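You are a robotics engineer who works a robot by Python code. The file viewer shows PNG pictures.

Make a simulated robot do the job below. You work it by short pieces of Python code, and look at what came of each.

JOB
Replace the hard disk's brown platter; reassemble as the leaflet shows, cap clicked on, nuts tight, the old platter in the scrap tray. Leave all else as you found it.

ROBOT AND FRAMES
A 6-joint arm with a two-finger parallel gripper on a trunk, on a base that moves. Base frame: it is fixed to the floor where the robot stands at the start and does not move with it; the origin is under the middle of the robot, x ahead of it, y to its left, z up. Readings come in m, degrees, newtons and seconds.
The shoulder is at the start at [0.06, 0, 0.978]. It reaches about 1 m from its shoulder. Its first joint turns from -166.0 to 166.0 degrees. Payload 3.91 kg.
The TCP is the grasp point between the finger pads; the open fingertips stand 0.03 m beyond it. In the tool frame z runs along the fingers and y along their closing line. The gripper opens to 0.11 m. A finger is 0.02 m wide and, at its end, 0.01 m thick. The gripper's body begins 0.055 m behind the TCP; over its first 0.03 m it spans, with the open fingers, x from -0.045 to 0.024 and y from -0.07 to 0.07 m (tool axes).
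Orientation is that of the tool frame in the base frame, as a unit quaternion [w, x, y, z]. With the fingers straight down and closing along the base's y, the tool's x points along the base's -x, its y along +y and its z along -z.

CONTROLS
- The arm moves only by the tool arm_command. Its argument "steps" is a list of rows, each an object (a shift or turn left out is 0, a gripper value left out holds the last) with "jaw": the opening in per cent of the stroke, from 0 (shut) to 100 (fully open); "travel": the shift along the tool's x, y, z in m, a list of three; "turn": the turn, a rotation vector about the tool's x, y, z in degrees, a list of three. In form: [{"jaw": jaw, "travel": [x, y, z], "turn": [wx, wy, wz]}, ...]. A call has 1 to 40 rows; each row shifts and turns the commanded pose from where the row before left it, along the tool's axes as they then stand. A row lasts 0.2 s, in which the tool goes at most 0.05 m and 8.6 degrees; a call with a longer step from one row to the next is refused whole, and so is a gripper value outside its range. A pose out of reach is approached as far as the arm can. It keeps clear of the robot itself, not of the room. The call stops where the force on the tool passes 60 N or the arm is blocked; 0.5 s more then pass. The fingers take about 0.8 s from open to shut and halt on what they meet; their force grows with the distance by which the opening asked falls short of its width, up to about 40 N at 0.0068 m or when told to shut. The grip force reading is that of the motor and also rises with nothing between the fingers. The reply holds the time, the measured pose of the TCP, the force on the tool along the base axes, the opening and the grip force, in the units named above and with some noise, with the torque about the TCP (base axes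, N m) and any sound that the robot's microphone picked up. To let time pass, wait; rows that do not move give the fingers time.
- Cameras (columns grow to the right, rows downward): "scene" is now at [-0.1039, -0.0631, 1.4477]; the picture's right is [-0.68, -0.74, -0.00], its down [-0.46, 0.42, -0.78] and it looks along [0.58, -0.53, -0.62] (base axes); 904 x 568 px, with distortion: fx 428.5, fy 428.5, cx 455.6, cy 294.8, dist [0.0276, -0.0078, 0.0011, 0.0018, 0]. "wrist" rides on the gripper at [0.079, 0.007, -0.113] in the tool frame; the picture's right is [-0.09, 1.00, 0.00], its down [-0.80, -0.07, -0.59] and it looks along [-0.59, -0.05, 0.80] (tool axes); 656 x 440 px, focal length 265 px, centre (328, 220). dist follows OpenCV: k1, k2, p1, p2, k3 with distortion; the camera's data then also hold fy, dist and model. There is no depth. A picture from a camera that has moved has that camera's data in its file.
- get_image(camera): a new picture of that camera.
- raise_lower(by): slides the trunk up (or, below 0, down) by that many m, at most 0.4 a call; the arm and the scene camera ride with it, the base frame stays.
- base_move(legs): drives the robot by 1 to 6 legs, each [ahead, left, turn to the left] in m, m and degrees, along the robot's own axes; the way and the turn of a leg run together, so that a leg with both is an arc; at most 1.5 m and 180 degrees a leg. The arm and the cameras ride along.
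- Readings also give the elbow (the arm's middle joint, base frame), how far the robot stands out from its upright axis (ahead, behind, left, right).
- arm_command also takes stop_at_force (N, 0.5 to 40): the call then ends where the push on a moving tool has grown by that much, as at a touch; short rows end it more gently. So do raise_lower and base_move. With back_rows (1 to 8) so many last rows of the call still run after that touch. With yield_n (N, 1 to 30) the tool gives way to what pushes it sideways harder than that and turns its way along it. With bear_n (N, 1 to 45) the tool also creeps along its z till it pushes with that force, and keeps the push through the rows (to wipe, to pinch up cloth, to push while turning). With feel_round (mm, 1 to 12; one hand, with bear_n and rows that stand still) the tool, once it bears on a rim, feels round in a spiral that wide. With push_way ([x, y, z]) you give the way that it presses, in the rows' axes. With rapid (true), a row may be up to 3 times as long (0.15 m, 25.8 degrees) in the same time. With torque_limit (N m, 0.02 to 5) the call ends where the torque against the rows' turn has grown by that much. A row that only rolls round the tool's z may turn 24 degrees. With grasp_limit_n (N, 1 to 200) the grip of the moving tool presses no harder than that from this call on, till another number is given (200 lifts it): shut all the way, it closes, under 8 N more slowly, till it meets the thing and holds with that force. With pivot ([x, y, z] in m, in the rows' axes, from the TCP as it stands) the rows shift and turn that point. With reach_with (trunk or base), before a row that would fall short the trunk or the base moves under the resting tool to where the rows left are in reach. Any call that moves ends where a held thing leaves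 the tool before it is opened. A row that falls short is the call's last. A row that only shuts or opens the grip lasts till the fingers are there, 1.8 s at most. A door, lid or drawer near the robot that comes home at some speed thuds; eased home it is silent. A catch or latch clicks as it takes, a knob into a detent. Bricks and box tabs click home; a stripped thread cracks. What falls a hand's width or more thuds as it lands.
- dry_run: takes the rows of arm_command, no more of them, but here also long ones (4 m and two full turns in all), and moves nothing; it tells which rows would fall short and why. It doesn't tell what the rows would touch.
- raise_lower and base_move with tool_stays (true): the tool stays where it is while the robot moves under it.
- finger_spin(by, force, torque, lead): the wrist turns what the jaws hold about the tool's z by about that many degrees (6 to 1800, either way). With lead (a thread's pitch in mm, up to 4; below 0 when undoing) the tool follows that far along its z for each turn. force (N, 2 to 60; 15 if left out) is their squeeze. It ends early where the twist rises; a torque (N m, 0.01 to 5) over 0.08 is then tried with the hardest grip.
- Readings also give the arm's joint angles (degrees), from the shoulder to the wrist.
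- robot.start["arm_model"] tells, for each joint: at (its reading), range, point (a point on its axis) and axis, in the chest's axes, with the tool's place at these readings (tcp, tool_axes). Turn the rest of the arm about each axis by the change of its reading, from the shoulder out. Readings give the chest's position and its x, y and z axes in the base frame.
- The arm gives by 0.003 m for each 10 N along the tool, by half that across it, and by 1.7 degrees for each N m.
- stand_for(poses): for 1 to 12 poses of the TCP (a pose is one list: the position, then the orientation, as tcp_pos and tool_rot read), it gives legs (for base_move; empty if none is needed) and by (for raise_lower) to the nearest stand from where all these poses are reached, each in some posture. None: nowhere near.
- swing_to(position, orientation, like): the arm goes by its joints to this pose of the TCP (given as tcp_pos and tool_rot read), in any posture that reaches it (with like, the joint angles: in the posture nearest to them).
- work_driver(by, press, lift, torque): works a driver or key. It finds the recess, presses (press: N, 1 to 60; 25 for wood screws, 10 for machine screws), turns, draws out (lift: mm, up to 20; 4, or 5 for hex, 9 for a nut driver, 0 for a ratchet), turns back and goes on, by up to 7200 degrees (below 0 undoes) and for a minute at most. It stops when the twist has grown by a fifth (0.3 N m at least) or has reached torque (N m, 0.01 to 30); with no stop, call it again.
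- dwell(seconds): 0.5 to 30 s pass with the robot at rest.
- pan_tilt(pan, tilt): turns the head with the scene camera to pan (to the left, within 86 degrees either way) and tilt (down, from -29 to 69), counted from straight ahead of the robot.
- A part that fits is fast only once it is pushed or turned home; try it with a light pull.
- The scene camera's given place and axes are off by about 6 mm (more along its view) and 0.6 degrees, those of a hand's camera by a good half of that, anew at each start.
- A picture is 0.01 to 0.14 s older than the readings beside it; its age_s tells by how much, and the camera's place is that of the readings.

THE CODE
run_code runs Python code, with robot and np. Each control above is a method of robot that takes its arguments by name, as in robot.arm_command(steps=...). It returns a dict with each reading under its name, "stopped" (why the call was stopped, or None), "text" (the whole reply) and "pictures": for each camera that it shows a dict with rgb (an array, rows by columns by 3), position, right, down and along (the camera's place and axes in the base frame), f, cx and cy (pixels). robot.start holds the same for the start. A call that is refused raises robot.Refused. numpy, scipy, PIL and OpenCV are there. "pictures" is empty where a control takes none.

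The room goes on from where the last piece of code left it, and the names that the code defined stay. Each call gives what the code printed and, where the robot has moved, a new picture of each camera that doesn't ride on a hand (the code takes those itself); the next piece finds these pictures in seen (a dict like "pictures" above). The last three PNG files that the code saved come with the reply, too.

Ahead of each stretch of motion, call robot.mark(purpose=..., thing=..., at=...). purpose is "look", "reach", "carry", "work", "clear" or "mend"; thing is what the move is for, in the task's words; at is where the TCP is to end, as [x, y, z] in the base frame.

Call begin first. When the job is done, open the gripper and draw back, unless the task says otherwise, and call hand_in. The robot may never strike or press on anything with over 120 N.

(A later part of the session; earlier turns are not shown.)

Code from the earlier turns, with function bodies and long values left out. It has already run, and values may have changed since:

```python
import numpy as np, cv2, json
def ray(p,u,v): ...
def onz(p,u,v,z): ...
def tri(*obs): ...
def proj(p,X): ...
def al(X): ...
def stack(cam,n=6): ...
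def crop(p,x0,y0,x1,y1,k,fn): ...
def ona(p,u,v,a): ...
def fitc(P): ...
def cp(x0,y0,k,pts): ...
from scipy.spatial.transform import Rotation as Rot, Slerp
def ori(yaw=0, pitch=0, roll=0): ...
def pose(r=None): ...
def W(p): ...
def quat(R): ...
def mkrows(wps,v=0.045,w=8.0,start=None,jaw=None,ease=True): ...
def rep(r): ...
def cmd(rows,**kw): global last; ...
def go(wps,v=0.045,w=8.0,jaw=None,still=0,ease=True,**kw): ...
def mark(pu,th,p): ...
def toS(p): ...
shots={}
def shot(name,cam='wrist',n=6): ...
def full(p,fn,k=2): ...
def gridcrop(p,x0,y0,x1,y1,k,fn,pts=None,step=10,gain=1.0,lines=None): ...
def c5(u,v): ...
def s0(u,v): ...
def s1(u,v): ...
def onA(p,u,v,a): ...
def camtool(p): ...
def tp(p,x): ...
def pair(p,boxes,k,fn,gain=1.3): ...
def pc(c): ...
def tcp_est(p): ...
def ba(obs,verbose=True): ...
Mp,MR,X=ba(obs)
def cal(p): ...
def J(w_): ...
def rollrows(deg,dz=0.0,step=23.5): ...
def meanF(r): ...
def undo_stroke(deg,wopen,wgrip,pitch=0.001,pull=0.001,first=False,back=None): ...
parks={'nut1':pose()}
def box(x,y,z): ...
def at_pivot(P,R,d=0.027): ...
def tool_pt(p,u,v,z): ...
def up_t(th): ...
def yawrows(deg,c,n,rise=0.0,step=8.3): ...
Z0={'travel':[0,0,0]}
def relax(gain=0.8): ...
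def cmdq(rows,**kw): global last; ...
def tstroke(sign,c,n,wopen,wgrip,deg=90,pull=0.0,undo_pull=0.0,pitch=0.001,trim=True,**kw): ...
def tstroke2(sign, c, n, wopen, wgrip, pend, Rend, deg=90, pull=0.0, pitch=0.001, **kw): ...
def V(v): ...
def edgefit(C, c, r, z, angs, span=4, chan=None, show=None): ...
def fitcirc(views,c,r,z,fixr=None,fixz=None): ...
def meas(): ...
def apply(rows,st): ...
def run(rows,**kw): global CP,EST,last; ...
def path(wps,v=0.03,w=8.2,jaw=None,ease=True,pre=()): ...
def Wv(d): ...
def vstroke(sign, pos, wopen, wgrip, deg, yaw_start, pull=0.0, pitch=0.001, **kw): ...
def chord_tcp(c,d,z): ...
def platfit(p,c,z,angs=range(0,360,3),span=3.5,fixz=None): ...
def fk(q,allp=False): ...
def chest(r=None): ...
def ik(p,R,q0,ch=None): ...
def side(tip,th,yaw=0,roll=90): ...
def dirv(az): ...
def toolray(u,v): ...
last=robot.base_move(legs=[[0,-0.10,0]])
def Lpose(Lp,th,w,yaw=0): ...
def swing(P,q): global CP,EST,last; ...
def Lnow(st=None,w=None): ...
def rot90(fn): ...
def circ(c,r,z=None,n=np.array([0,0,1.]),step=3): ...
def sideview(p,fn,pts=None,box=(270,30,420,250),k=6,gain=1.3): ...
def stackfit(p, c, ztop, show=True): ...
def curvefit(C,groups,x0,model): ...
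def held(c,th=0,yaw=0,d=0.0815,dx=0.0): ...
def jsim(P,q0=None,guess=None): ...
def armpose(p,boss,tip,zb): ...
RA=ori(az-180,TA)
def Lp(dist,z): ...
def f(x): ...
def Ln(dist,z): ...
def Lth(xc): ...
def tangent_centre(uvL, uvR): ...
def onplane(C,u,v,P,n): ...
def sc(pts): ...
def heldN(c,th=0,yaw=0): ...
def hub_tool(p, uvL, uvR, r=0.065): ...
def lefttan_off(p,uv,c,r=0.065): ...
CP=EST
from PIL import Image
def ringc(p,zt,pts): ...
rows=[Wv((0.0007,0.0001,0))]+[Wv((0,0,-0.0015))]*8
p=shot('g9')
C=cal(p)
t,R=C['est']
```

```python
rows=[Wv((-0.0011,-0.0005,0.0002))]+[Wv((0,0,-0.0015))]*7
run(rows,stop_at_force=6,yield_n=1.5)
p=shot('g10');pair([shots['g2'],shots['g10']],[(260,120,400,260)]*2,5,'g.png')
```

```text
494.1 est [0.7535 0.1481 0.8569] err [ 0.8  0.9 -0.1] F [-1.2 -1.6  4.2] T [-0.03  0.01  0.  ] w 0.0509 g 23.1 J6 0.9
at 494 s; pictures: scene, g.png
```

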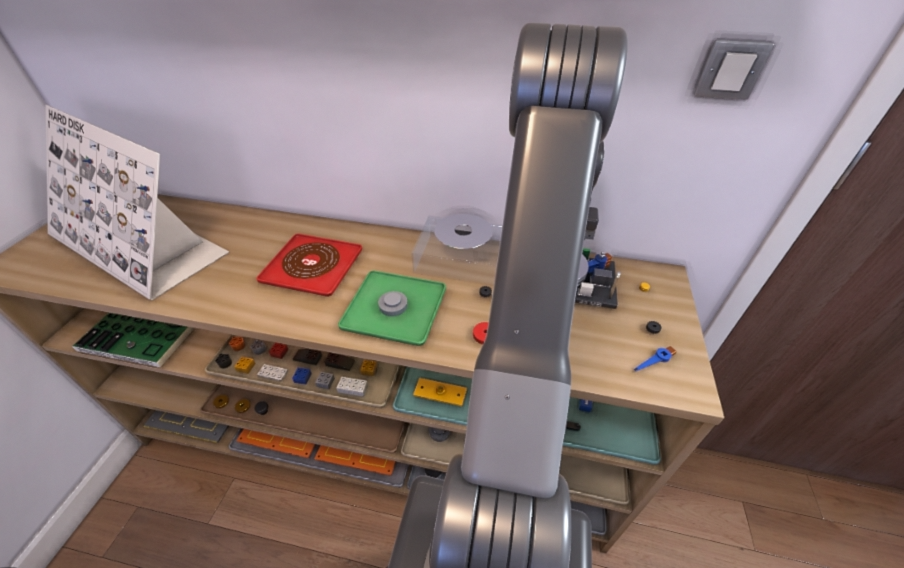

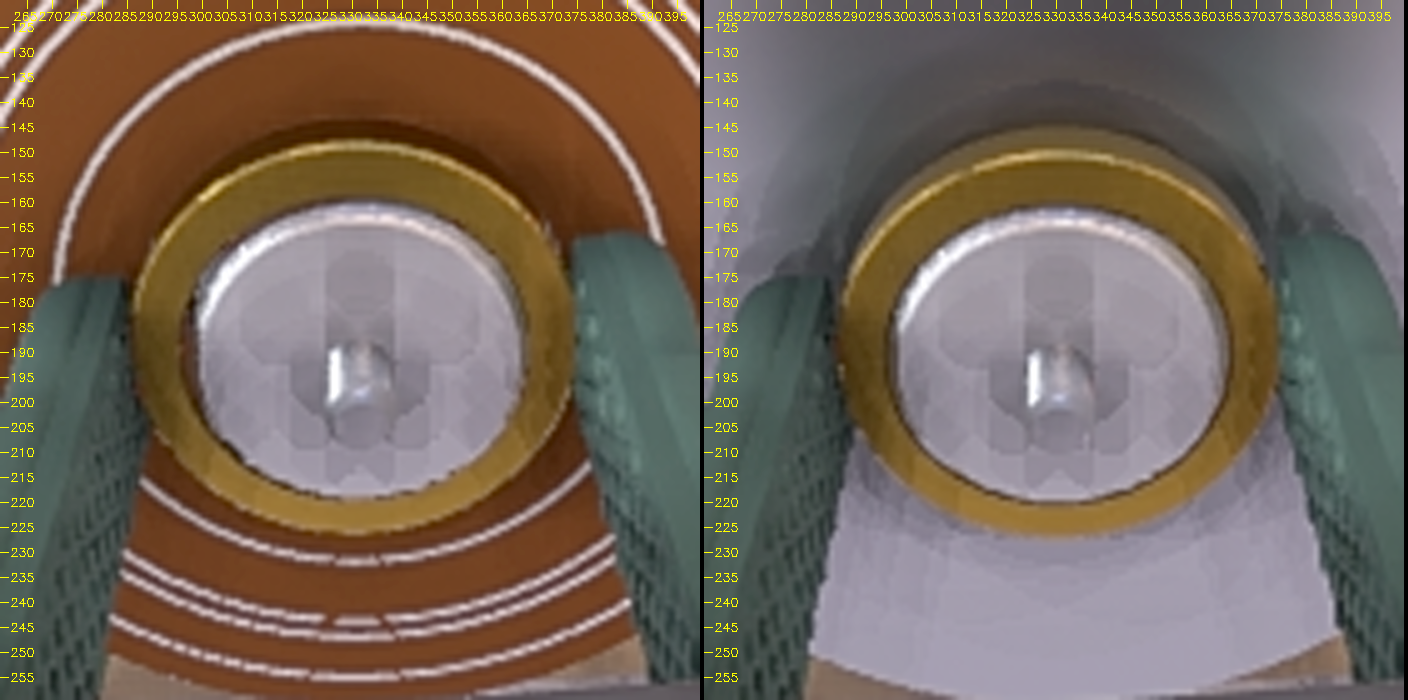

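```python
print(parks['arm'][0],Rot.from_matrix(parks['arm'][1]@RA.T).as_rotvec(degrees=True))
mark('clear','spacer ring',(0.75,0.145,0.90))
run([{'jaw':J(0.059)},Z0]+[Wv((0,0,0.008)),Wv((0,0,0.015))])
mark('reach','head arm',parks['arm'][0])
ga=np.array([0.5742,-0.0599,0.811])
rows=path([(np.array([0.735,0.125,0.912]),ori(-6,1)),(np.array([0.63,0.005,0.912]),ori(-35,4)),(ga+[0.004,0.004,0.06],RA),(ga+[0,0,0.028],RA)],v=0.04)
rows[2]['jaw']=J(0.036)
run(rows)
p=shot('a7');gridcrop(p,240,20,420,250,5,'g.png')
for n in('a3','a4','a5','a6'): print(n,cal(shots[n])['est'][0],shots[n]['w'])
```

```text
[ 0.5742 -0.0599  0.811 ] [ 0.0133 -0.115   0.2107]
496.1 est [0.7533 0.1482 0.8793] err [-0.4 -0.2  0.6] F [-0.   0.6  0.2] T [ 0.03 -0.01 -0.01] w 0.0591 g 0.1 J6 0.8  
498.5 est [ 0.5727 -0.0597  0.8392] err [-1.5  0.2  0.2] F [-0.6 -0.3 -0.1] T [-0.05 -0.01 -0.03] w 0.036 g 0.0 J6 29.5  
a3 [0.7867 0.0563 0.8592] 0.0243
a4 [0.7867 0.0572 0.8826] 0.0243
a5 [ 0.5742 -0.0599  0.811 ] 0.0243
a6 [ 0.5745 -0.058   0.8596] 0.0384
at 499 s; pictures: scene, g.png
```

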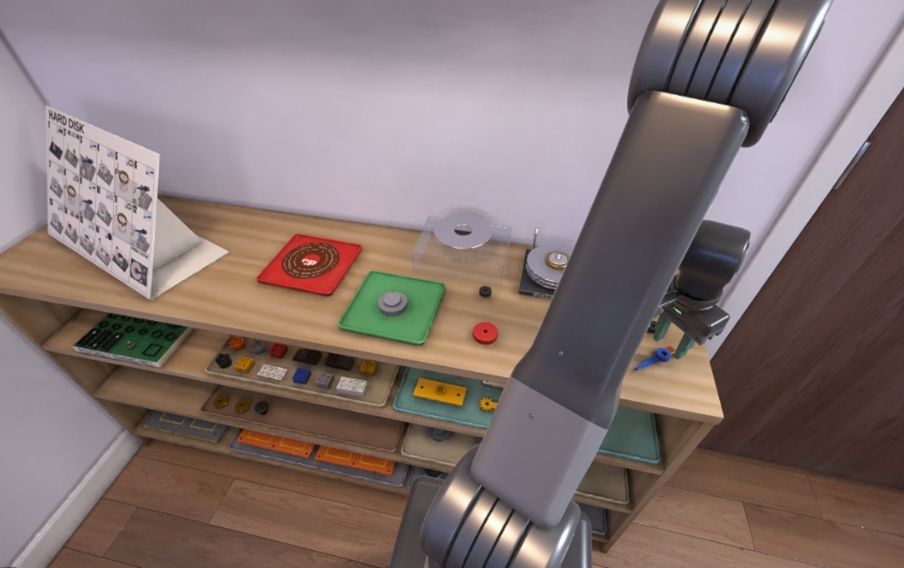

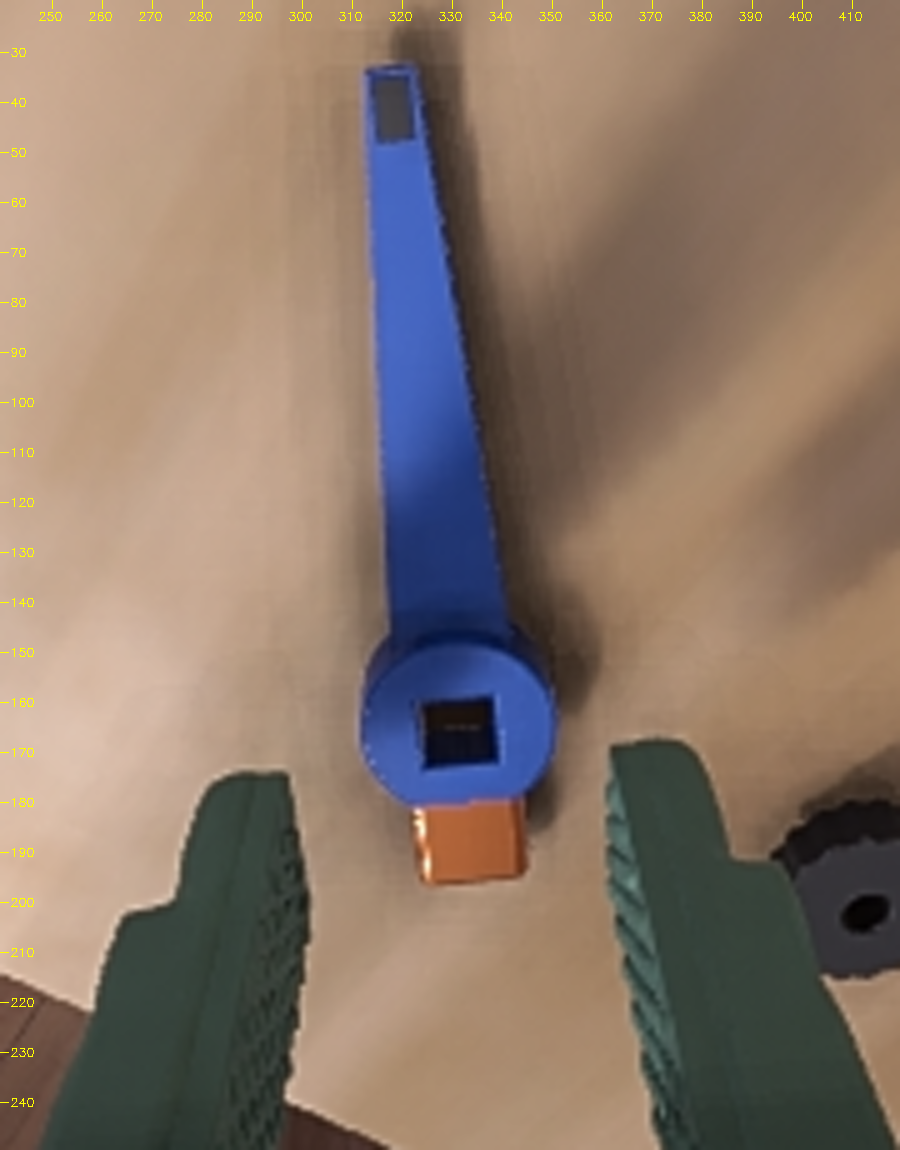

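```python
armpose(shots['a7'],(331.3,166.0),(317.8,33),0.789)
armpose(shots['a5'],(330.5,192.5),(314.5,44),0.789)
armpose(shots['a3'],(330.5,192.5),(314.5,44),0.837)
pair([shots['a3'],shots['a4'],shots['a5']],[(290,30,370,240)]*3,5,'g.png')
```

```text
boss [ 0.5748 -0.0603  0.789 ] az 130.72 tool az 130.15 tool [0.0035 0.0011 0.0501]
boss [ 0.5758 -0.0616  0.789 ] az 130.88 tool az 130.5 tool [-0.      0.0001  0.0221]
boss [0.7883 0.0544 0.837 ] az 130.33 tool az 129.97 tool [-0.0001  0.0001  0.0223]
at 499 s; pictures: g.png
```

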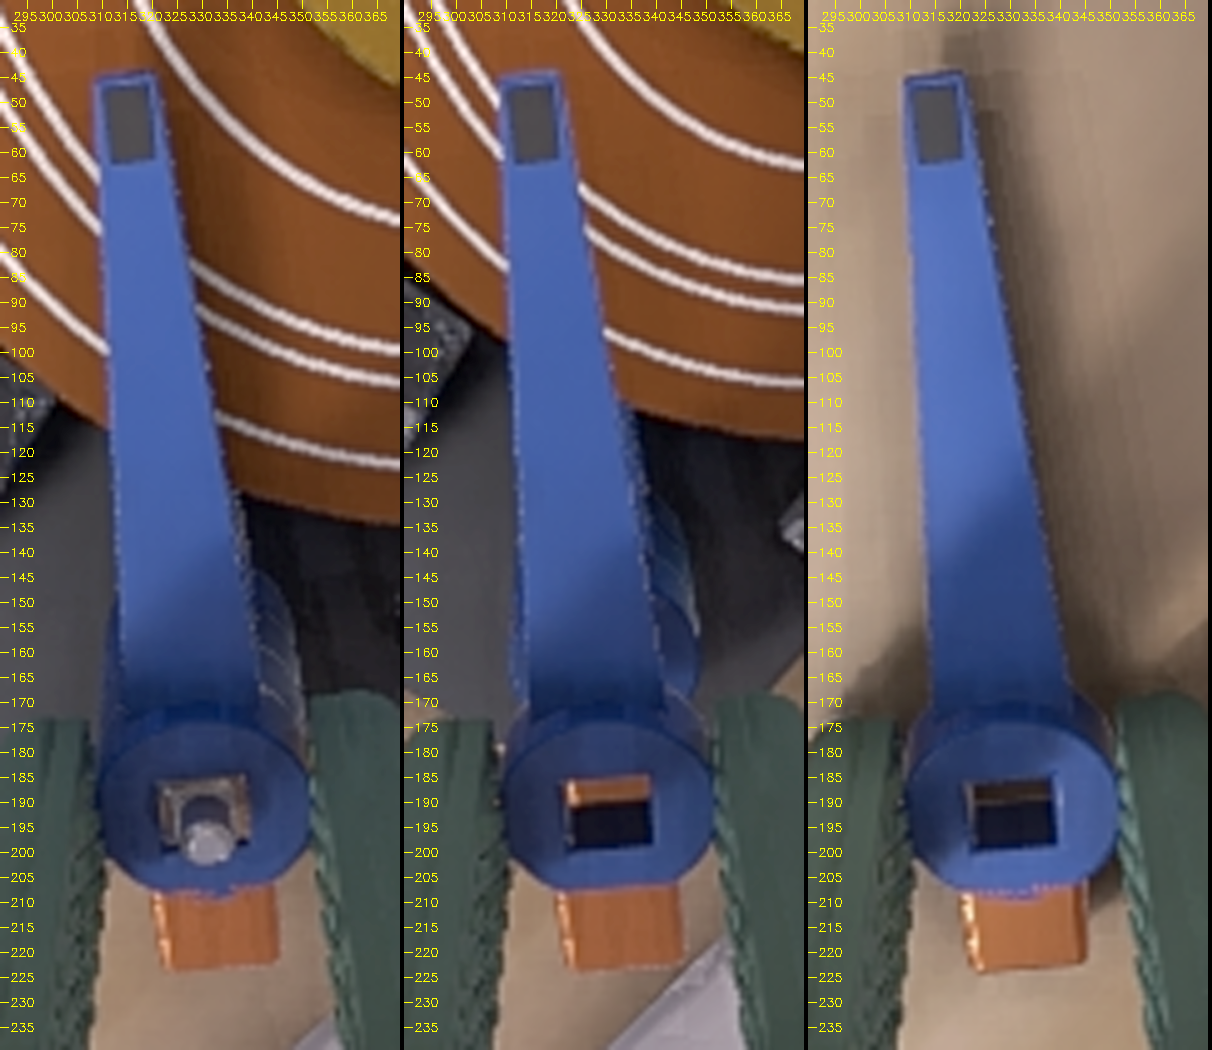

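```python
g=CP[0]+np.array([0.0005,0.0009,0]);g[2]=0.811
run(path([(g,RA)],v=0.015)+[{'jaw':J(0.019)},Z0])
p=shot('a8');pair([shots['a3'],shots['a8']],[(290,30,370,240)]*2,5,'g.png')
```

```text
500.3 est [ 0.5749 -0.0592  0.8107] err [ 0.7 -0.3 -0.3] F [-0.1  0.1  0. ] T [-0.01  0.   -0.02] w 0.0244 g 31.3 J6 30.0
at 500 s; pictures: scene, g.png
```

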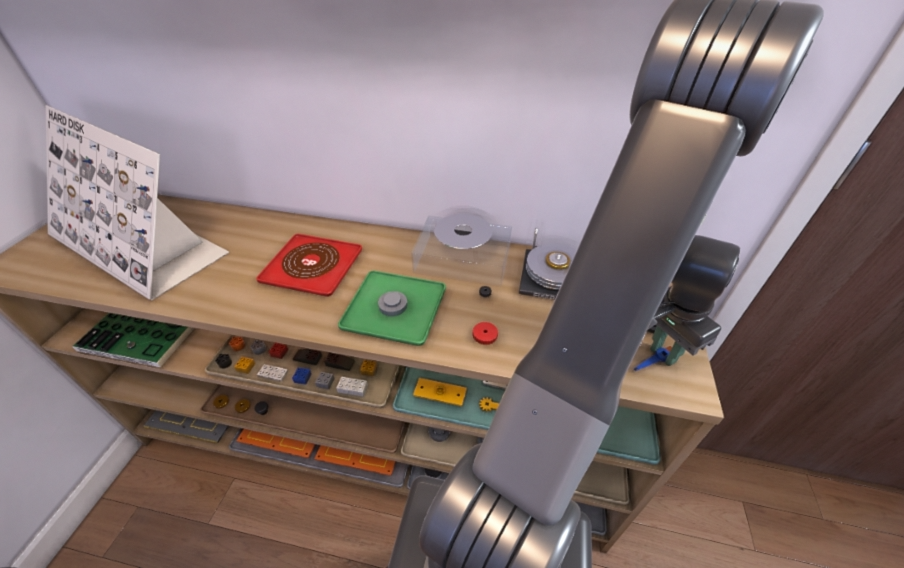

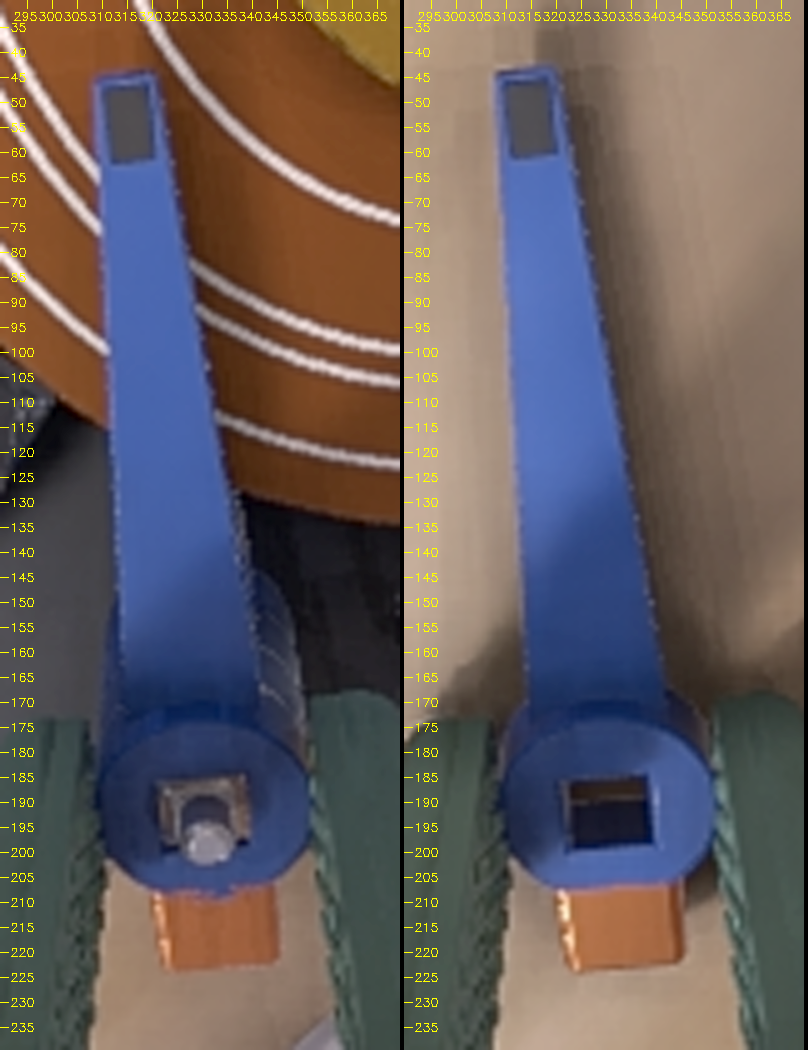

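```python
sa=np.array([0.7867,0.0563,0.8592])
mark('carry','head arm onto its post',sa)
run(path([(np.array([0.578,-0.057,0.86]),RA),(np.array([0.62,-0.035,0.912]),RA),(np.array([0.775,0.05,0.914]),RA),(sa+[0,0,0.04],RA),(sa+[0,0,0.0215],RA)],v=0.035))
p=shot('a9');pair([shots['a4'],shots['a9']],[(290,30,380,240)]*2,6,'g.png')
```

```text
502.9 est [0.7869 0.0579 0.8829] err [0.2 1.6 2.2] F [ 0.5  0.9 -0.2] T [ 0.02 -0.   -0.03] w 0.0244 g 31.0 J6 45.9
at 503 s; pictures: scene, g.png
```

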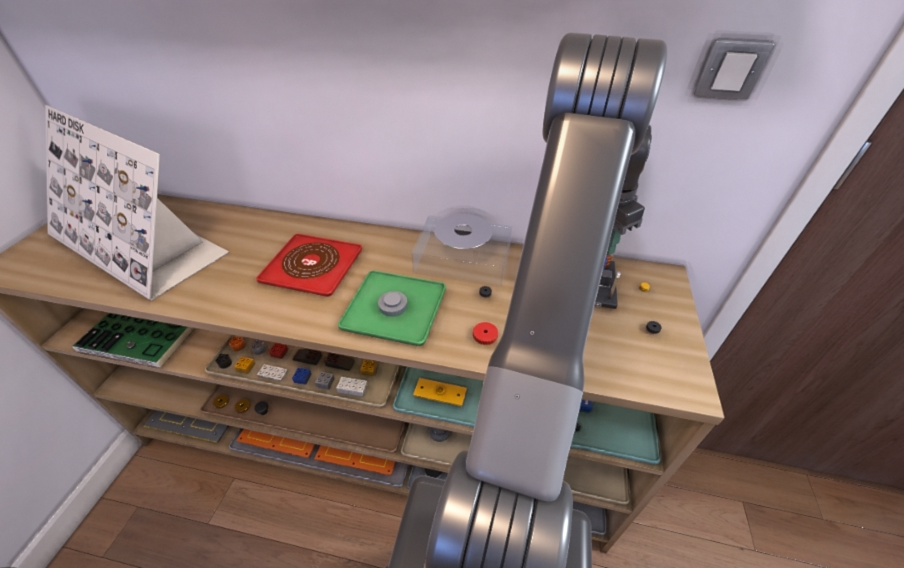

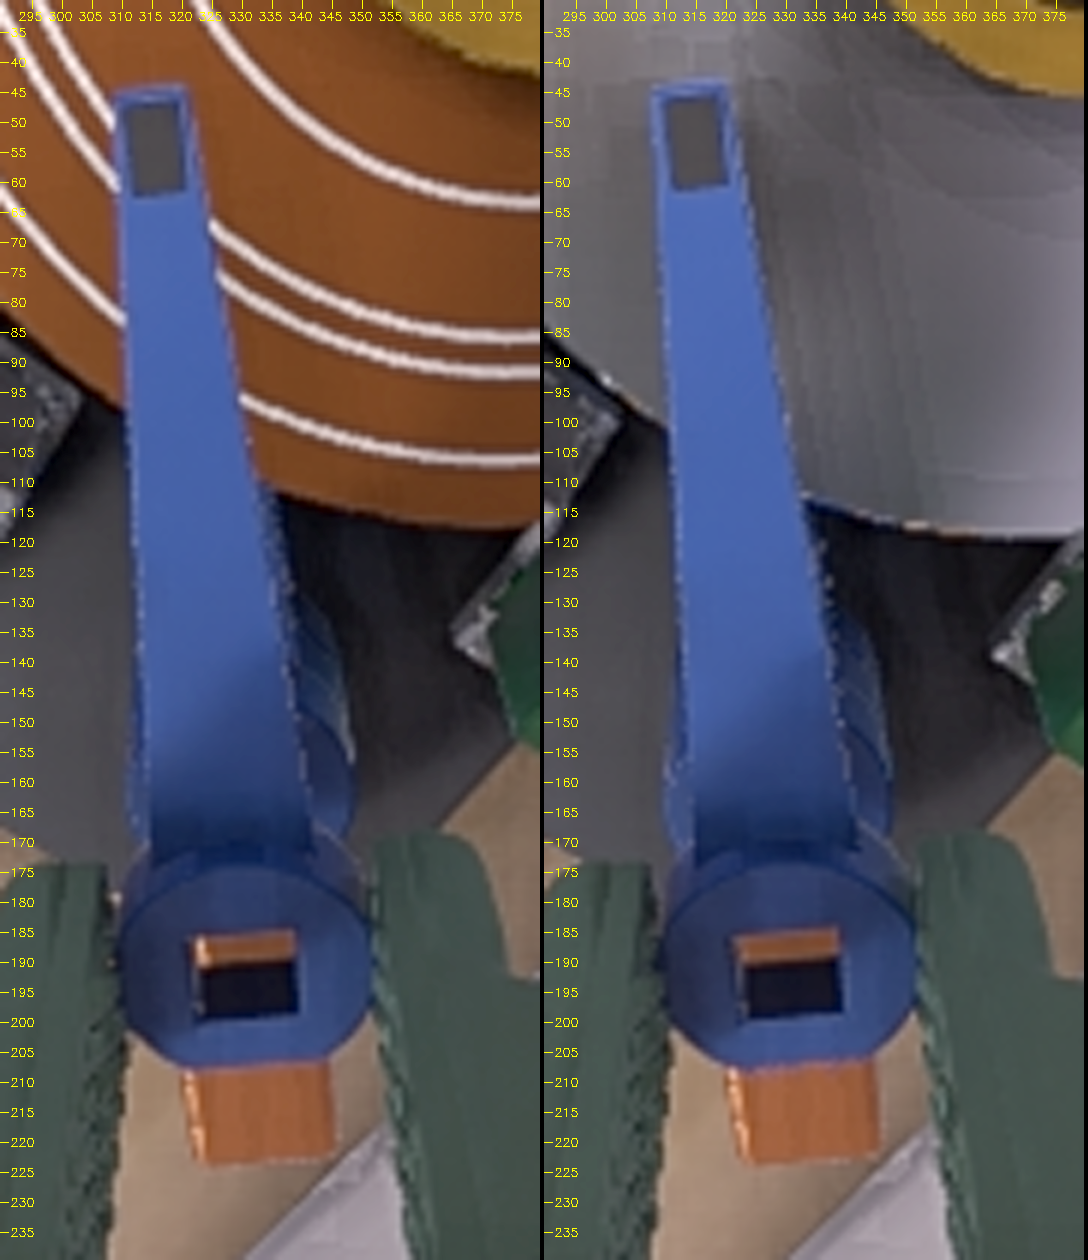

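```python
Image.fromarray(np.vstack([shots['a3']['rgb'],shots['a9']['rgb']]).astype(np.uint8)).resize((1312,1760),Image.LANCZOS).save('g.png')
```

```text
at 503 s; pictures: g.png
```

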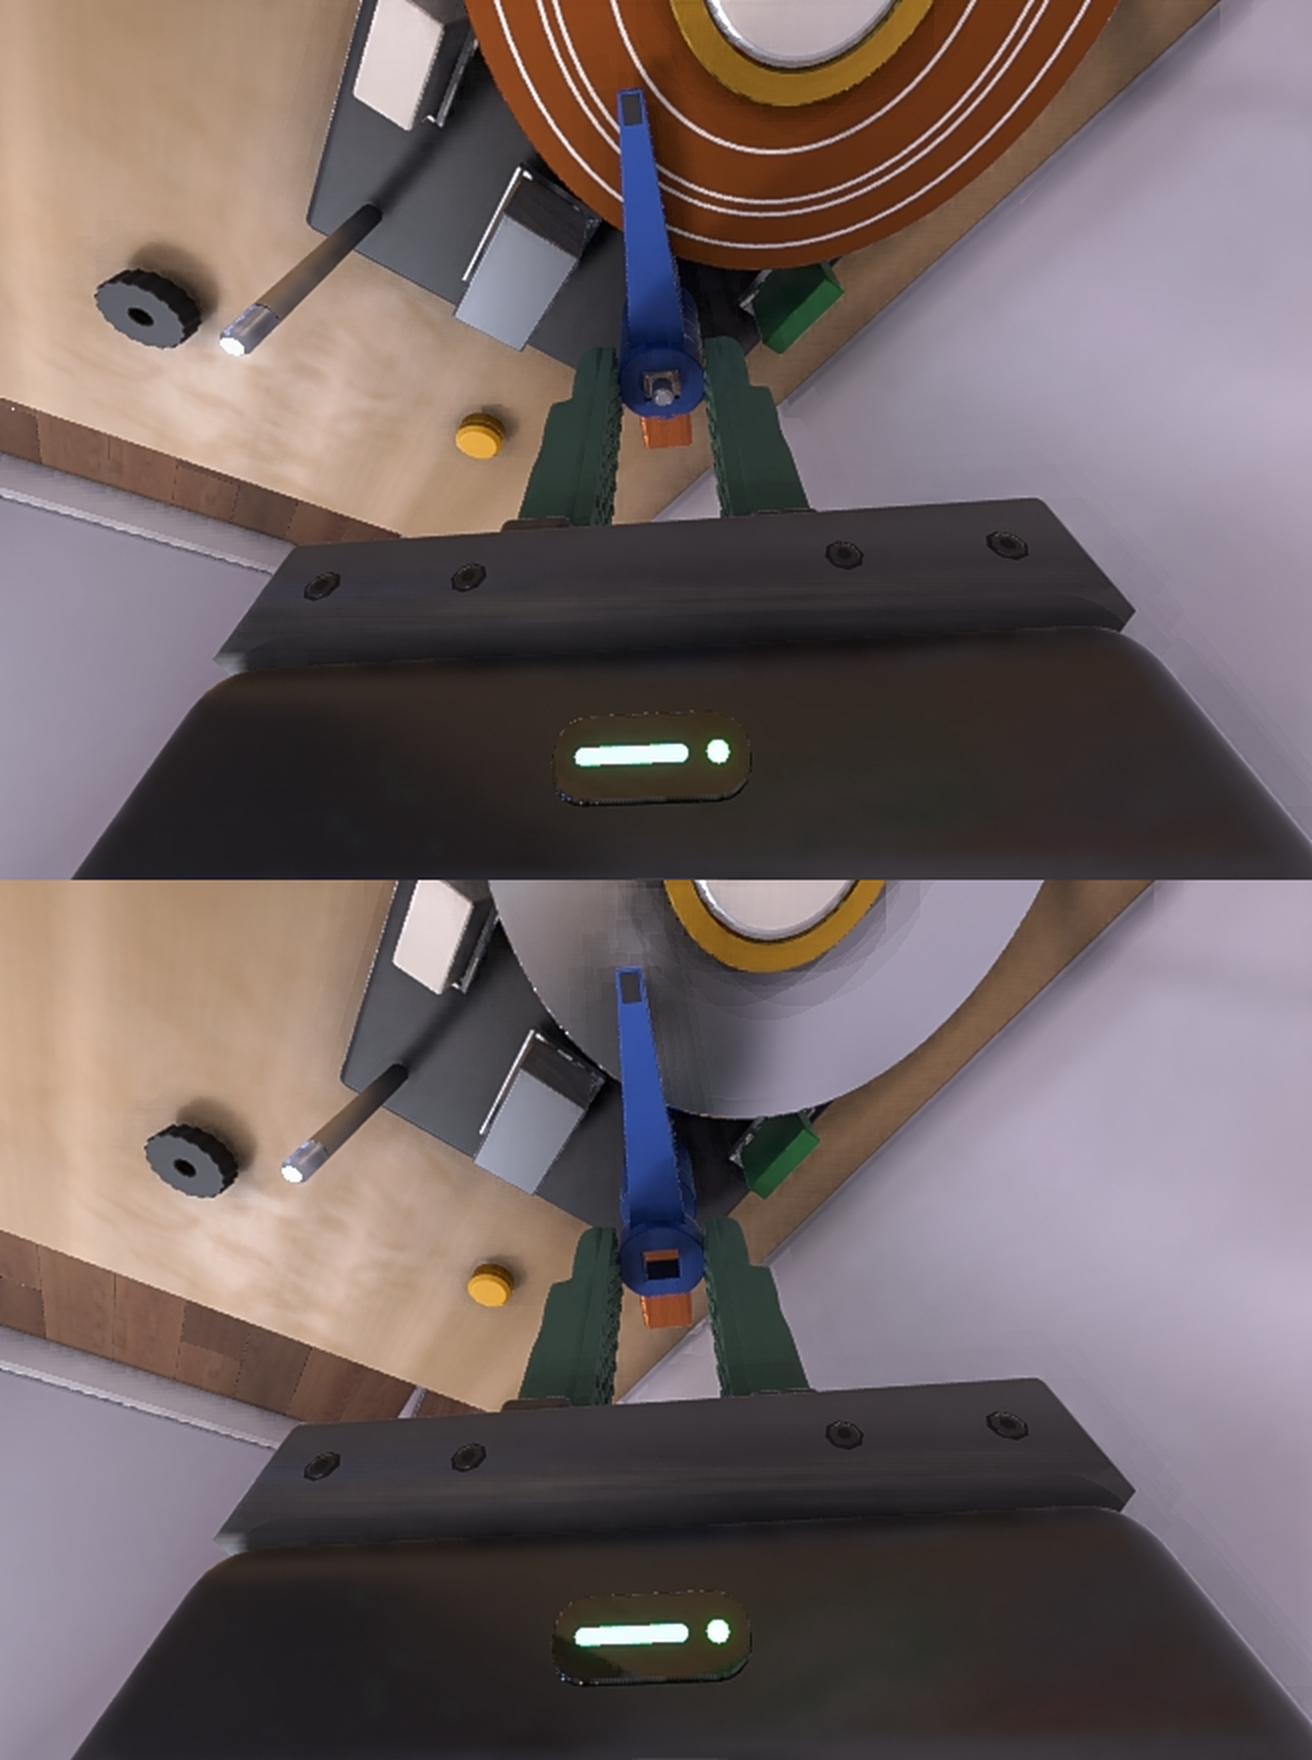

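```python
from scipy.optimize import least_squares
def relpose(ref,cur,feats,hw=9,verbose=True,sp=0.0012,sr=0.25):
    A=cal(ref);B=cal(cur);gA=ref['rgb'].astype(np.float32);gB=cur['rgb'].astype(np.float32)
    obs=[];k=4;S=5
    for u,v,z,sz in feats:
        us,vs=np.meshgrid(np.arange(-hw-S,hw+S+1e-6,1/k)+u,np.arange(-hw-S,hw+S+1e-6,1/k)+v)
        d=((us-A['cx'])/A['f'])[...,None]*A['right']+((vs-A['cy'])/A['f'])[...,None]*A['down']+A['along']
        X=A['position']+d*((z-A['position'][2])/d[...,2])[...,None]
        uv=proj(B,X.reshape(-1,3)).reshape(*us.shape,2).astype(np.float32)
        wb=cv2.remap(gB,uv[...,0],uv[...,1],cv2.INTER_CUBIC);wa=cv2.remap(gA,us.astype(np.float32),vs.astype(np.float32),cv2.INTER_CUBIC)[S*k:-S*k,S*k:-S*k]
        r=cv2.matchTemplate(wb,wa,cv2.TM_CCOEFF_NORMED);j,i=np.unravel_index(r.argmax(),r.shape)
        du,dv=i/k-S,j/k-S
        if r.max()>0.8 and max(abs(du),abs(dv))<S-0.1: obs.append((u,v,z,sz,proj(B,onz(A,u+du,v+dv,z))[0],r.max()))
    t,R=B['est']
    def mk(x):
        R2=Rot.from_rotvec(x[3:6]).as_matrix()@R;t2=t+x[:3];Rc=R2@MR;q=dict(B);q.update(position=t2+R2@Mp,right=Rc[:,0],down=Rc[:,1],along=Rc[:,2]);return q,t2,R2
    def res(x):
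        q,_,_=mk(x);r=[]
        for n,(u,v,z,sz,uv,_) in enumerate(obs):
            r+=list((proj(q,onz(A,u,v,z+x[6+n]))[0]-uv)/0.3)+[x[6+n]/sz]
        return np.array(r+list(x[:3]/sp)+list(x[3:6]/np.radians(sr)))
    s=least_squares(res,np.zeros(6+len(obs)),loss='soft_l1',x_scale=1e-3);q,t2,R2=mk(s.x)
    cov=np.linalg.inv(s.jac.T@s.jac)
    if verbose:
        print('n',len(obs),'res',np.round(np.hypot(s.fun[0:3*len(obs):3],s.fun[1:3*len(obs):3])*0.3,1),'dz',np.round(s.x[6:]*1000,1))
        print('true',t2,'corr mm',(s.x[:3]*1000).round(2),'sd',(np.sqrt(np.diag(cov))[:3]*1000).round(2),'rot',np.degrees(s.x[3:6]).round(2))
        print('to ref mm',((A['est'][0]-t2)*1000).round(2),'rot to ref',Rot.from_matrix(A['est'][1]@R2.T).as_rotvec(degrees=True).round(2))
    return t2,R2
FA=[(116,173,0.8665,0.001),(70.5,157,0.789,0.002),(239.5,220,0.789,0.002),(228,158,0.833,0.01),(260.5,175,0.833,0.01),(251,108,0.833,0.01),(288,128,0.833,0.01),(206,64,0.83,0.01),(177,45,0.83,0.01),(154,110,0.795,0.005),(391,176,0.83,0.02),(421,146,0.81,0.02),(372,152,0.80,0.01),(262,84,0.80,0.01),(187,105,0.795,0.005)]
t2,R2=relpose(shots['a3'],shots['a9'],FA)
_=relpose(shots['a3'],shots['a4'],FA)
```

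```text
n 15 res [0.2 0.2 0.2 0.2 0.5 0.2 0.5 0.3 0.1 0.1 0.3 0.  0.  0.1 0.1] dz [  1.1   1.1  -0.3  -8.9 -32.4  -6.5  -9.  -11.5  -8.3  -2.4  -6.1  13.3
  -3.6   0.4  -1.3]
true [0.7865 0.0579 0.8835] corr mm [-0.41 -0.01  0.67] sd [0.15 0.19 0.4 ] rot [0.02 0.18 0.02]
to ref mm [  0.18  -1.6  -24.35] rot to ref [-0.19 -0.16 -0.19]
n 15 res [0.3 0.2 0.2 0.2 0.5 0.2 0.3 0.2 0.1 0.1 0.1 0.2 0.  0.  0.1] dz [  1.    1.2  -0.7  -9.3 -31.1  -8.2  -9.5 -13.9 -10.3  -1.4  -7.3  14.4
  -1.6   1.5  -0.1]
true [0.7866 0.0565 0.8833] corr mm [-0.14 -0.73  0.71] sd [0.16 0.2  0.4 ] rot [-0.05  0.05 -0.  ]
to ref mm [  0.1   -0.18 -24.1 ] rot to ref [ 0.   -0.01 -0.  ]
at 503 s; pictures: none, as the robot has not moved
```

```python
rows=[Wv((0.0002,-0.0016,-0.004)),Wv((0,0,-0.005)),Wv((0,0,-0.003))]+[Wv((0,0,-0.0015))]*9
run(rows,stop_at_force=3.5,yield_n=1.5)
p=shot('a10');pair([shots['a3'],shots['a10']],[(290,130,380,240)]*2,7,'g.png')
t2,R2=relpose(shots['a3'],shots['a10'],FA)
```

```text
506.0 est [0.7867 0.0566 0.8588] err [-0.6  1.2  2.7] F [2.1 1.1 0.6] T [ 0.04  0.   -0.03] w 0.0244 g 32.3 J6 45.9 stopped in row 12: the force on the tool changed by as much as was asked; the commanded pose now lies on the row's line, as far along as the tool got ["stopped in row 12: the force on the tool changed by as much as was asked; the commanded pose now lies on the row's line, as far along as the tool got"]
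n 14 res [0.3 0.2 0.2 0.1 0.2 0.4 0.1 0.1 0.1 0.1 0.1 0.1 0.  0.2] dz [ 0.   0.   0.  -1.  -1.8 -4.5  0.3 -1.4  1.8 -0.   5.2  5.3  0.3 -0.2]
true [0.7867 0.0562 0.8591] corr mm [-0.02 -0.46  0.25] sd [0.07 0.11 0.14] rot [-0.06  0.07  0.06]
to ref mm [-0.    0.12  0.14] rot to ref [-0.26 -0.09 -0.23]
at 506 s; pictures: scene, g.png
```

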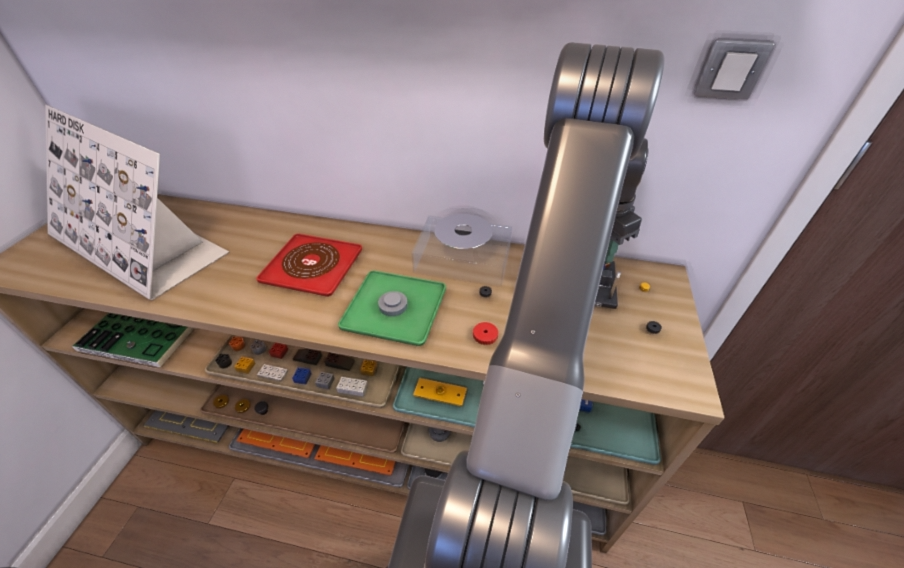

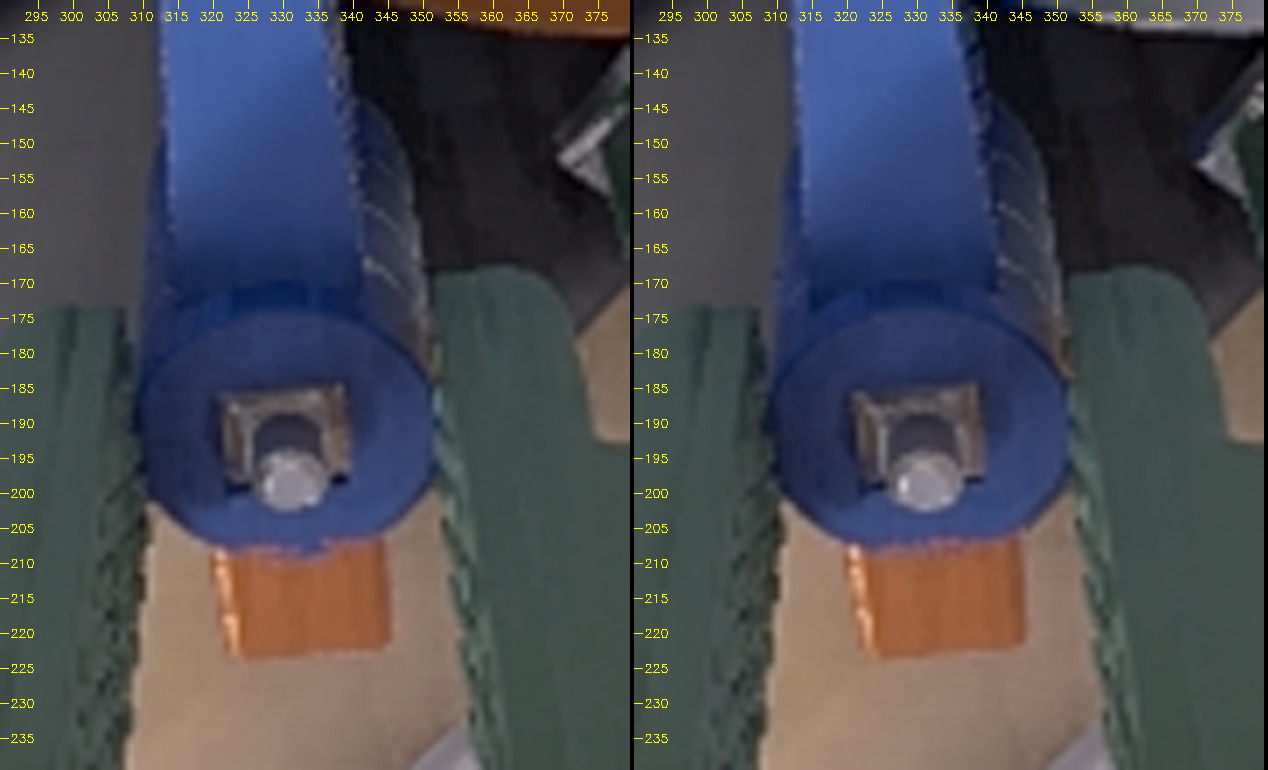

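```python
print(parks['top'])
up=(np.array([0.645,0.17,0.935]),ori(0,15,45))
qu,e=ik(*up,np.array(last['joint angles']));print(qu.round(0),e)
for tgt in [side((0.67,0.33,0.885),30,15),side((0.67,0.33,0.875),20,15),side((0.675,0.333,0.868),10,15)]:
    q=jsim(tgt,qu,np.array([-20,40,0,119,30,-45,70.]))
pt=parks['top'];pre=(pt[0]-0.04*pt[1][:,2],pt[1]);print(ik(*pre,np.array([-20,55,0,119,30,-85,70.])))
for n in ['s1','s2','s3','s4','s5','s6','s7','s8']:
    print(n,cal(shots[n])['est'][0],shots[n]['w'],shots[n]['rgb'].shape)
```

```text
(array([0.6951, 0.3394, 0.8604]), array([[-0.2578,  0.0011,  0.9662],
       [ 0.9662, -0.0003,  0.2578],
       [ 0.0006,  1.    , -0.001 ]]))
[-4. 29.  0. 95. -1. 40. 50.] 3.112858397315618e-12
[-24.  36.   0. 116.  14. -33.  83.] 0.0
  tip [0.653 0.17  0.906] cam [0.552 0.234 1.034] rail [0.593 0.132 0.983]
  tip [0.665 0.198 0.893] cam [0.555 0.259 1.015] rail [0.596 0.158 0.961]
  tip [0.674 0.224 0.882] cam [0.556 0.283 0.998] rail [0.597 0.184 0.942]
  tip [0.68  0.248 0.876] cam [0.556 0.305 0.985] rail [0.597 0.208 0.925]
  tip [0.683 0.27  0.872] cam [0.553 0.326 0.974] rail [0.594 0.231 0.911]
  tip [0.684 0.29  0.871] cam [0.548 0.344 0.967] rail [0.59  0.252 0.9  ]
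  tip [0.682 0.306 0.873] cam [0.541 0.36  0.962] rail [0.584 0.272 0.892]
  tip [0.677 0.319 0.878] cam [0.532 0.373 0.96 ] rail [0.577 0.288 0.886]
  tip [0.67  0.33  0.885] cam [0.521 0.383 0.96 ] rail [0.569 0.303 0.883]
[-24.  44.   0. 120.  11. -55.  87.] 0.0
  tip [0.653 0.17  0.906] cam [0.552 0.234 1.034] rail [0.593 0.132 0.983]
  tip [0.67  0.198 0.885] cam [0.558 0.259 1.005] rail [0.6   0.159 0.953]
  tip [0.683 0.225 0.87 ] cam [0.561 0.284 0.98 ] rail [0.604 0.185 0.926]
  tip [0.691 0.25  0.859] cam [0.561 0.307 0.96 ] rail [0.605 0.21  0.903]
  tip [0.695 0.272 0.853] cam [0.557 0.328 0.945] rail [0.603 0.234 0.885]
  tip [0.695 0.291 0.852] cam [0.55  0.346 0.934] rail [0.598 0.255 0.871]
  tip [0.69  0.307 0.855] cam [0.54  0.361 0.928] rail [0.591 0.274 0.861]
  tip [0.682 0.32  0.863] cam [0.527 0.372 0.925] rail [0.582 0.29  0.856]
  tip [0.67  0.33  0.875] cam [0.511 0.38  0.926] rail [0.57  0.303 0.855]
[-25.  53.   0. 120.  10. -73.  89.] 0.0
  tip [0.653 0.17  0.906] cam [0.552 0.234 1.034] rail [0.593 0.132 0.983]
  tip [0.677 0.199 0.879] cam [0.563 0.26  0.997] rail [0.606 0.16  0.945]
  tip [0.696 0.227 0.859] cam [0.569 0.286 0.965] rail [0.614 0.188 0.911]
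  tip [0.707 0.253 0.845] cam [0.571 0.31  0.939] rail [0.618 0.214 0.883]
  tip [0.713 0.276 0.838] cam [0.568 0.332 0.919] rail [0.618 0.238 0.861]
  tip [0.712 0.296 0.837] cam [0.56  0.35  0.905] rail [0.614 0.26  0.844]
  tip [0.705 0.311 0.842] cam [0.548 0.364 0.897] rail [0.606 0.279 0.834]
  tip [0.693 0.324 0.852] cam [0.531 0.375 0.893] rail [0.595 0.294 0.829]
  tip [0.675 0.333 0.868] cam [0.509 0.382 0.894] rail [0.58  0.308 0.83 ]
(array([-24.874 ,  62.0247,   0.    , 116.1778,   9.8278, -88.3125,
        89.7503]), np.float64(2.7802823723333237e-13))
s1 [0.6605 0.1474 0.8569] 0.0158 (440, 656, 3)
s2 [0.6714 0.1472 0.8556] 0.0158 (440, 656, 3)
s3 [0.6743 0.1481 0.8608] 0.0158 (440, 656, 3)
s4 [0.6722 0.147  0.8507] 0.0158 (440, 656, 3)
s5 [0.6725 0.1479 0.8471] 0.0013 (440, 656, 3)
s6 [0.6716 0.1475 0.8685] 0.0013 (440, 656, 3)
s7 [0.6926 0.3376 0.8777] 0.0013 (440, 656, 3)
s8 [0.6951 0.3394 0.8604] 0.0013 (440, 656, 3)
at 506 s; pictures: none, as the robot has not moved
```

```python
mark('clear','head arm',(0.78,0.06,0.90))
run([{'jaw':J(0.033)},Z0,Wv((0,0,0.008)),Wv((0,0,0.014))])
p=shot('a11');gridcrop(p,240,20,420,250,5,'g.png')
mark('reach','top platter',pt[0])
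rows=path([(np.array([0.775,0.066,0.91]),RA),up],v=0.04);rows[2]['jaw']=J(0.012)
run(rows)
tgt=side((0.668,0.33,0.885),30,15)
q,e=ik(*tgt,np.array([-24,36,0,116,14,-33,83.]));swing(tgt,q)
p=shot('t1');sideview(p,'sv.png',box=(220,0,440,260),k=4)
```

```text
507.6 est [0.7861 0.0571 0.8814] err [-0.2  0.6  0.7] F [ 0.2 -0.2 -0.2] T [-0.    0.04 -0.01] w 0.0324 g 0.1 J6 45.8  
509.4 est [0.6465 0.1707 0.9354] err [1.5 0.7 0.4] F [-0.9 -0.6  0.4] T [ 0.03 -0.01 -0.05] w 0.0117 g 0.1 J6 50.8  
t 511.6 p [0.6428 0.3229 0.901 ] x [-0.257  0.966  0.003] z [ 0.835  0.224 -0.503] F [0.6 0.6 0.1] T [ 0.02 -0.    0.02] w 0.0117 g 0.1 J [-23.9, 36.3, 0.0, 116.2, 14.0, -32.8, 82.8] stop None
at 512 s; pictures: scene, g.png, sv.png
```

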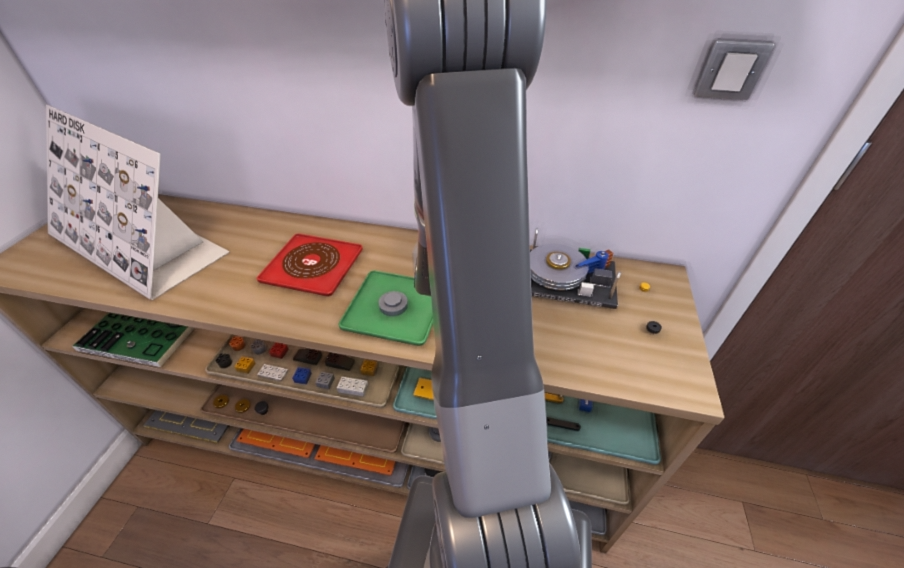

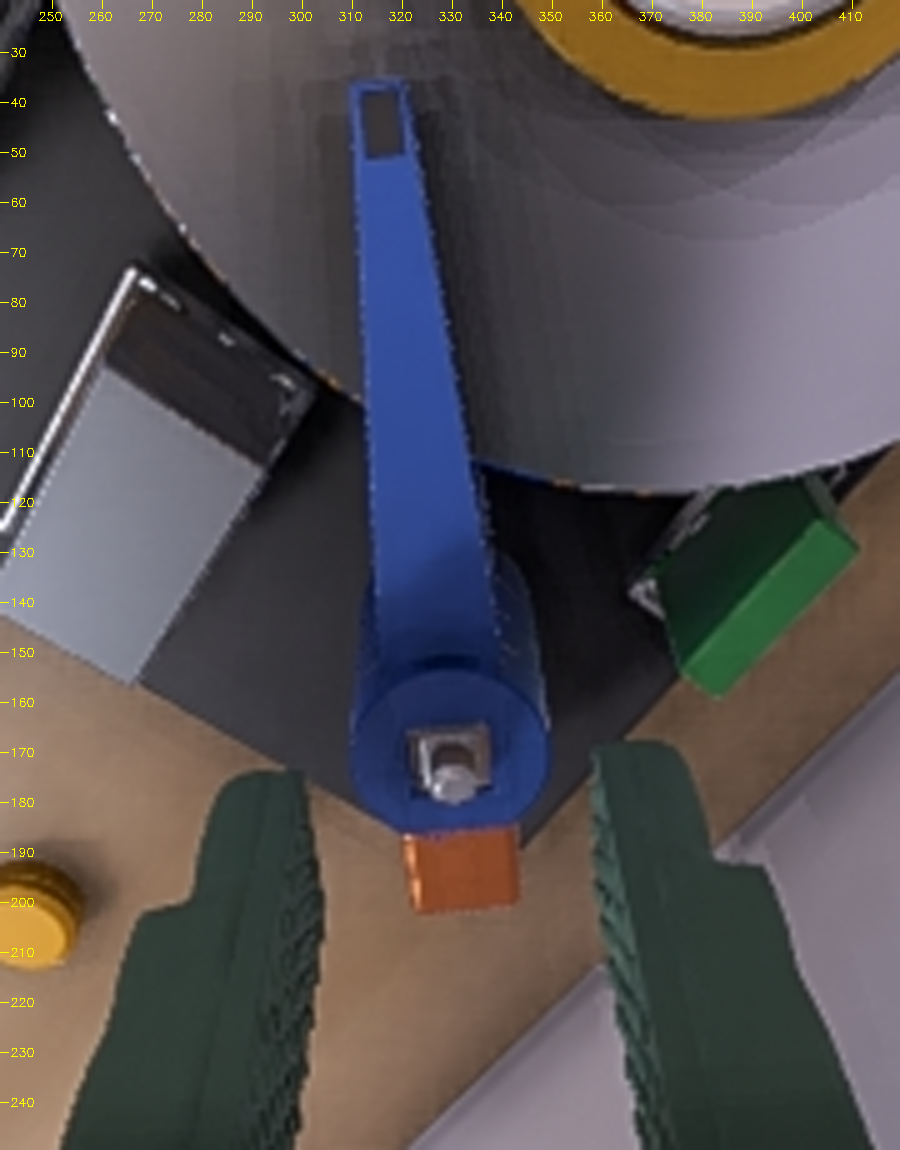

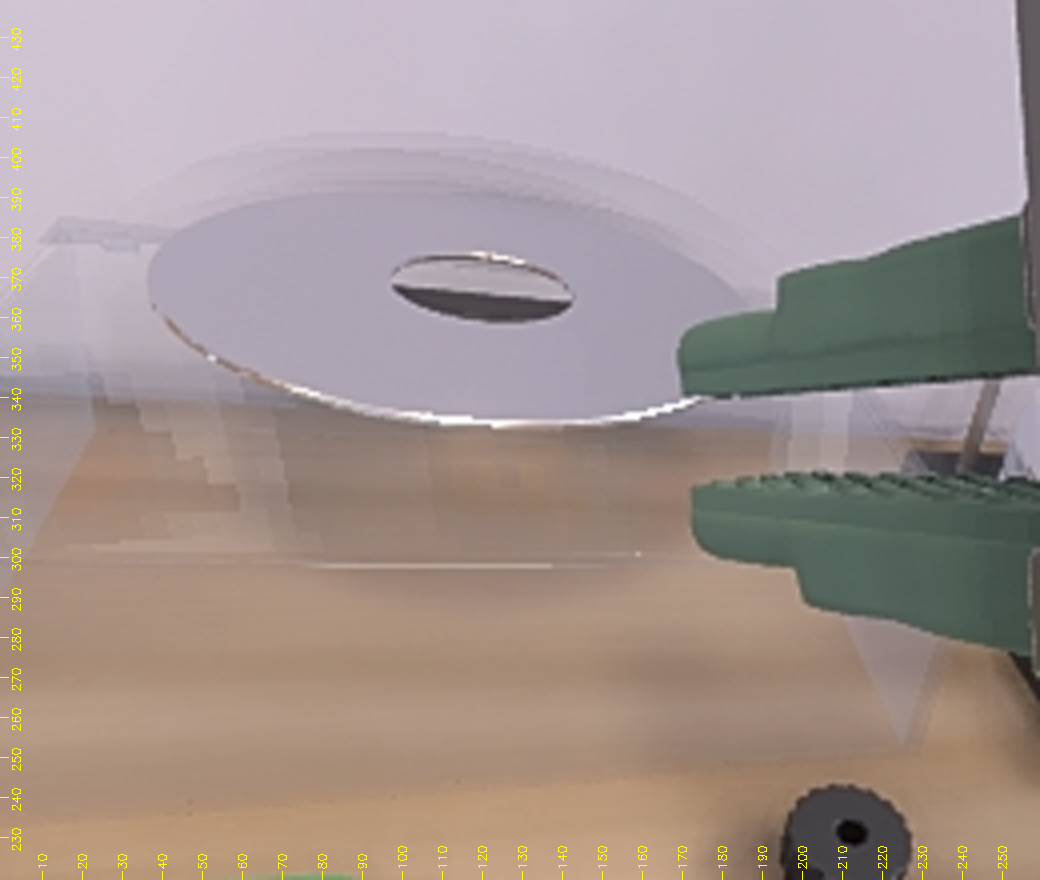

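```python
C=cal(p)
def rp(x,y,box=(220,0,440,260),k=4): return (box[2]-(y+0.5)/k-0.5, box[1]+(x+0.5)/k-0.5)
outer=[rp(*q_) for q_ in [(148,285),(200,222),(300,195),(400,191),(500,197),(600,218),(700,262),(212,355),(300,390),(400,413),(500,423),(600,419),(690,401)]]
inner=[rp(*q_) for q_ in [(391,277),(420,257),(480,252),(540,268),(573,298),(540,319),(490,322),(430,308)]]
for z in (0.858,0.860,0.862,0.864):
    print(z,ringc(p,z,outer),ringc(p,z,inner))
print(pt[0]+0.0825*pt[1][:,2])
pair([shots['s5'],shots['s8']],[(300,30,370,260)]*2,5,'g.png')
```

```text
0.858 (array([0.7857, 0.3604]), np.float64(0.06692181382595477)) (array([0.7857, 0.3611]), np.float64(0.020566628976112736))
0.86 (array([0.7808, 0.3607]), np.float64(0.06563402356304243)) (array([0.7809, 0.3614]), np.float64(0.020170861093860844))
0.862 (array([0.776 , 0.3609]), np.float64(0.06434623330013113)) (array([0.776 , 0.3616]), np.float64(0.01977509321154255))
0.864 (array([0.7711, 0.3612]), np.float64(0.06305844303721563)) (array([0.7712, 0.3619]), np.float64(0.019379325329282687))
[0.7748 0.3607 0.8604]
at 512 s; pictures: g.png
```

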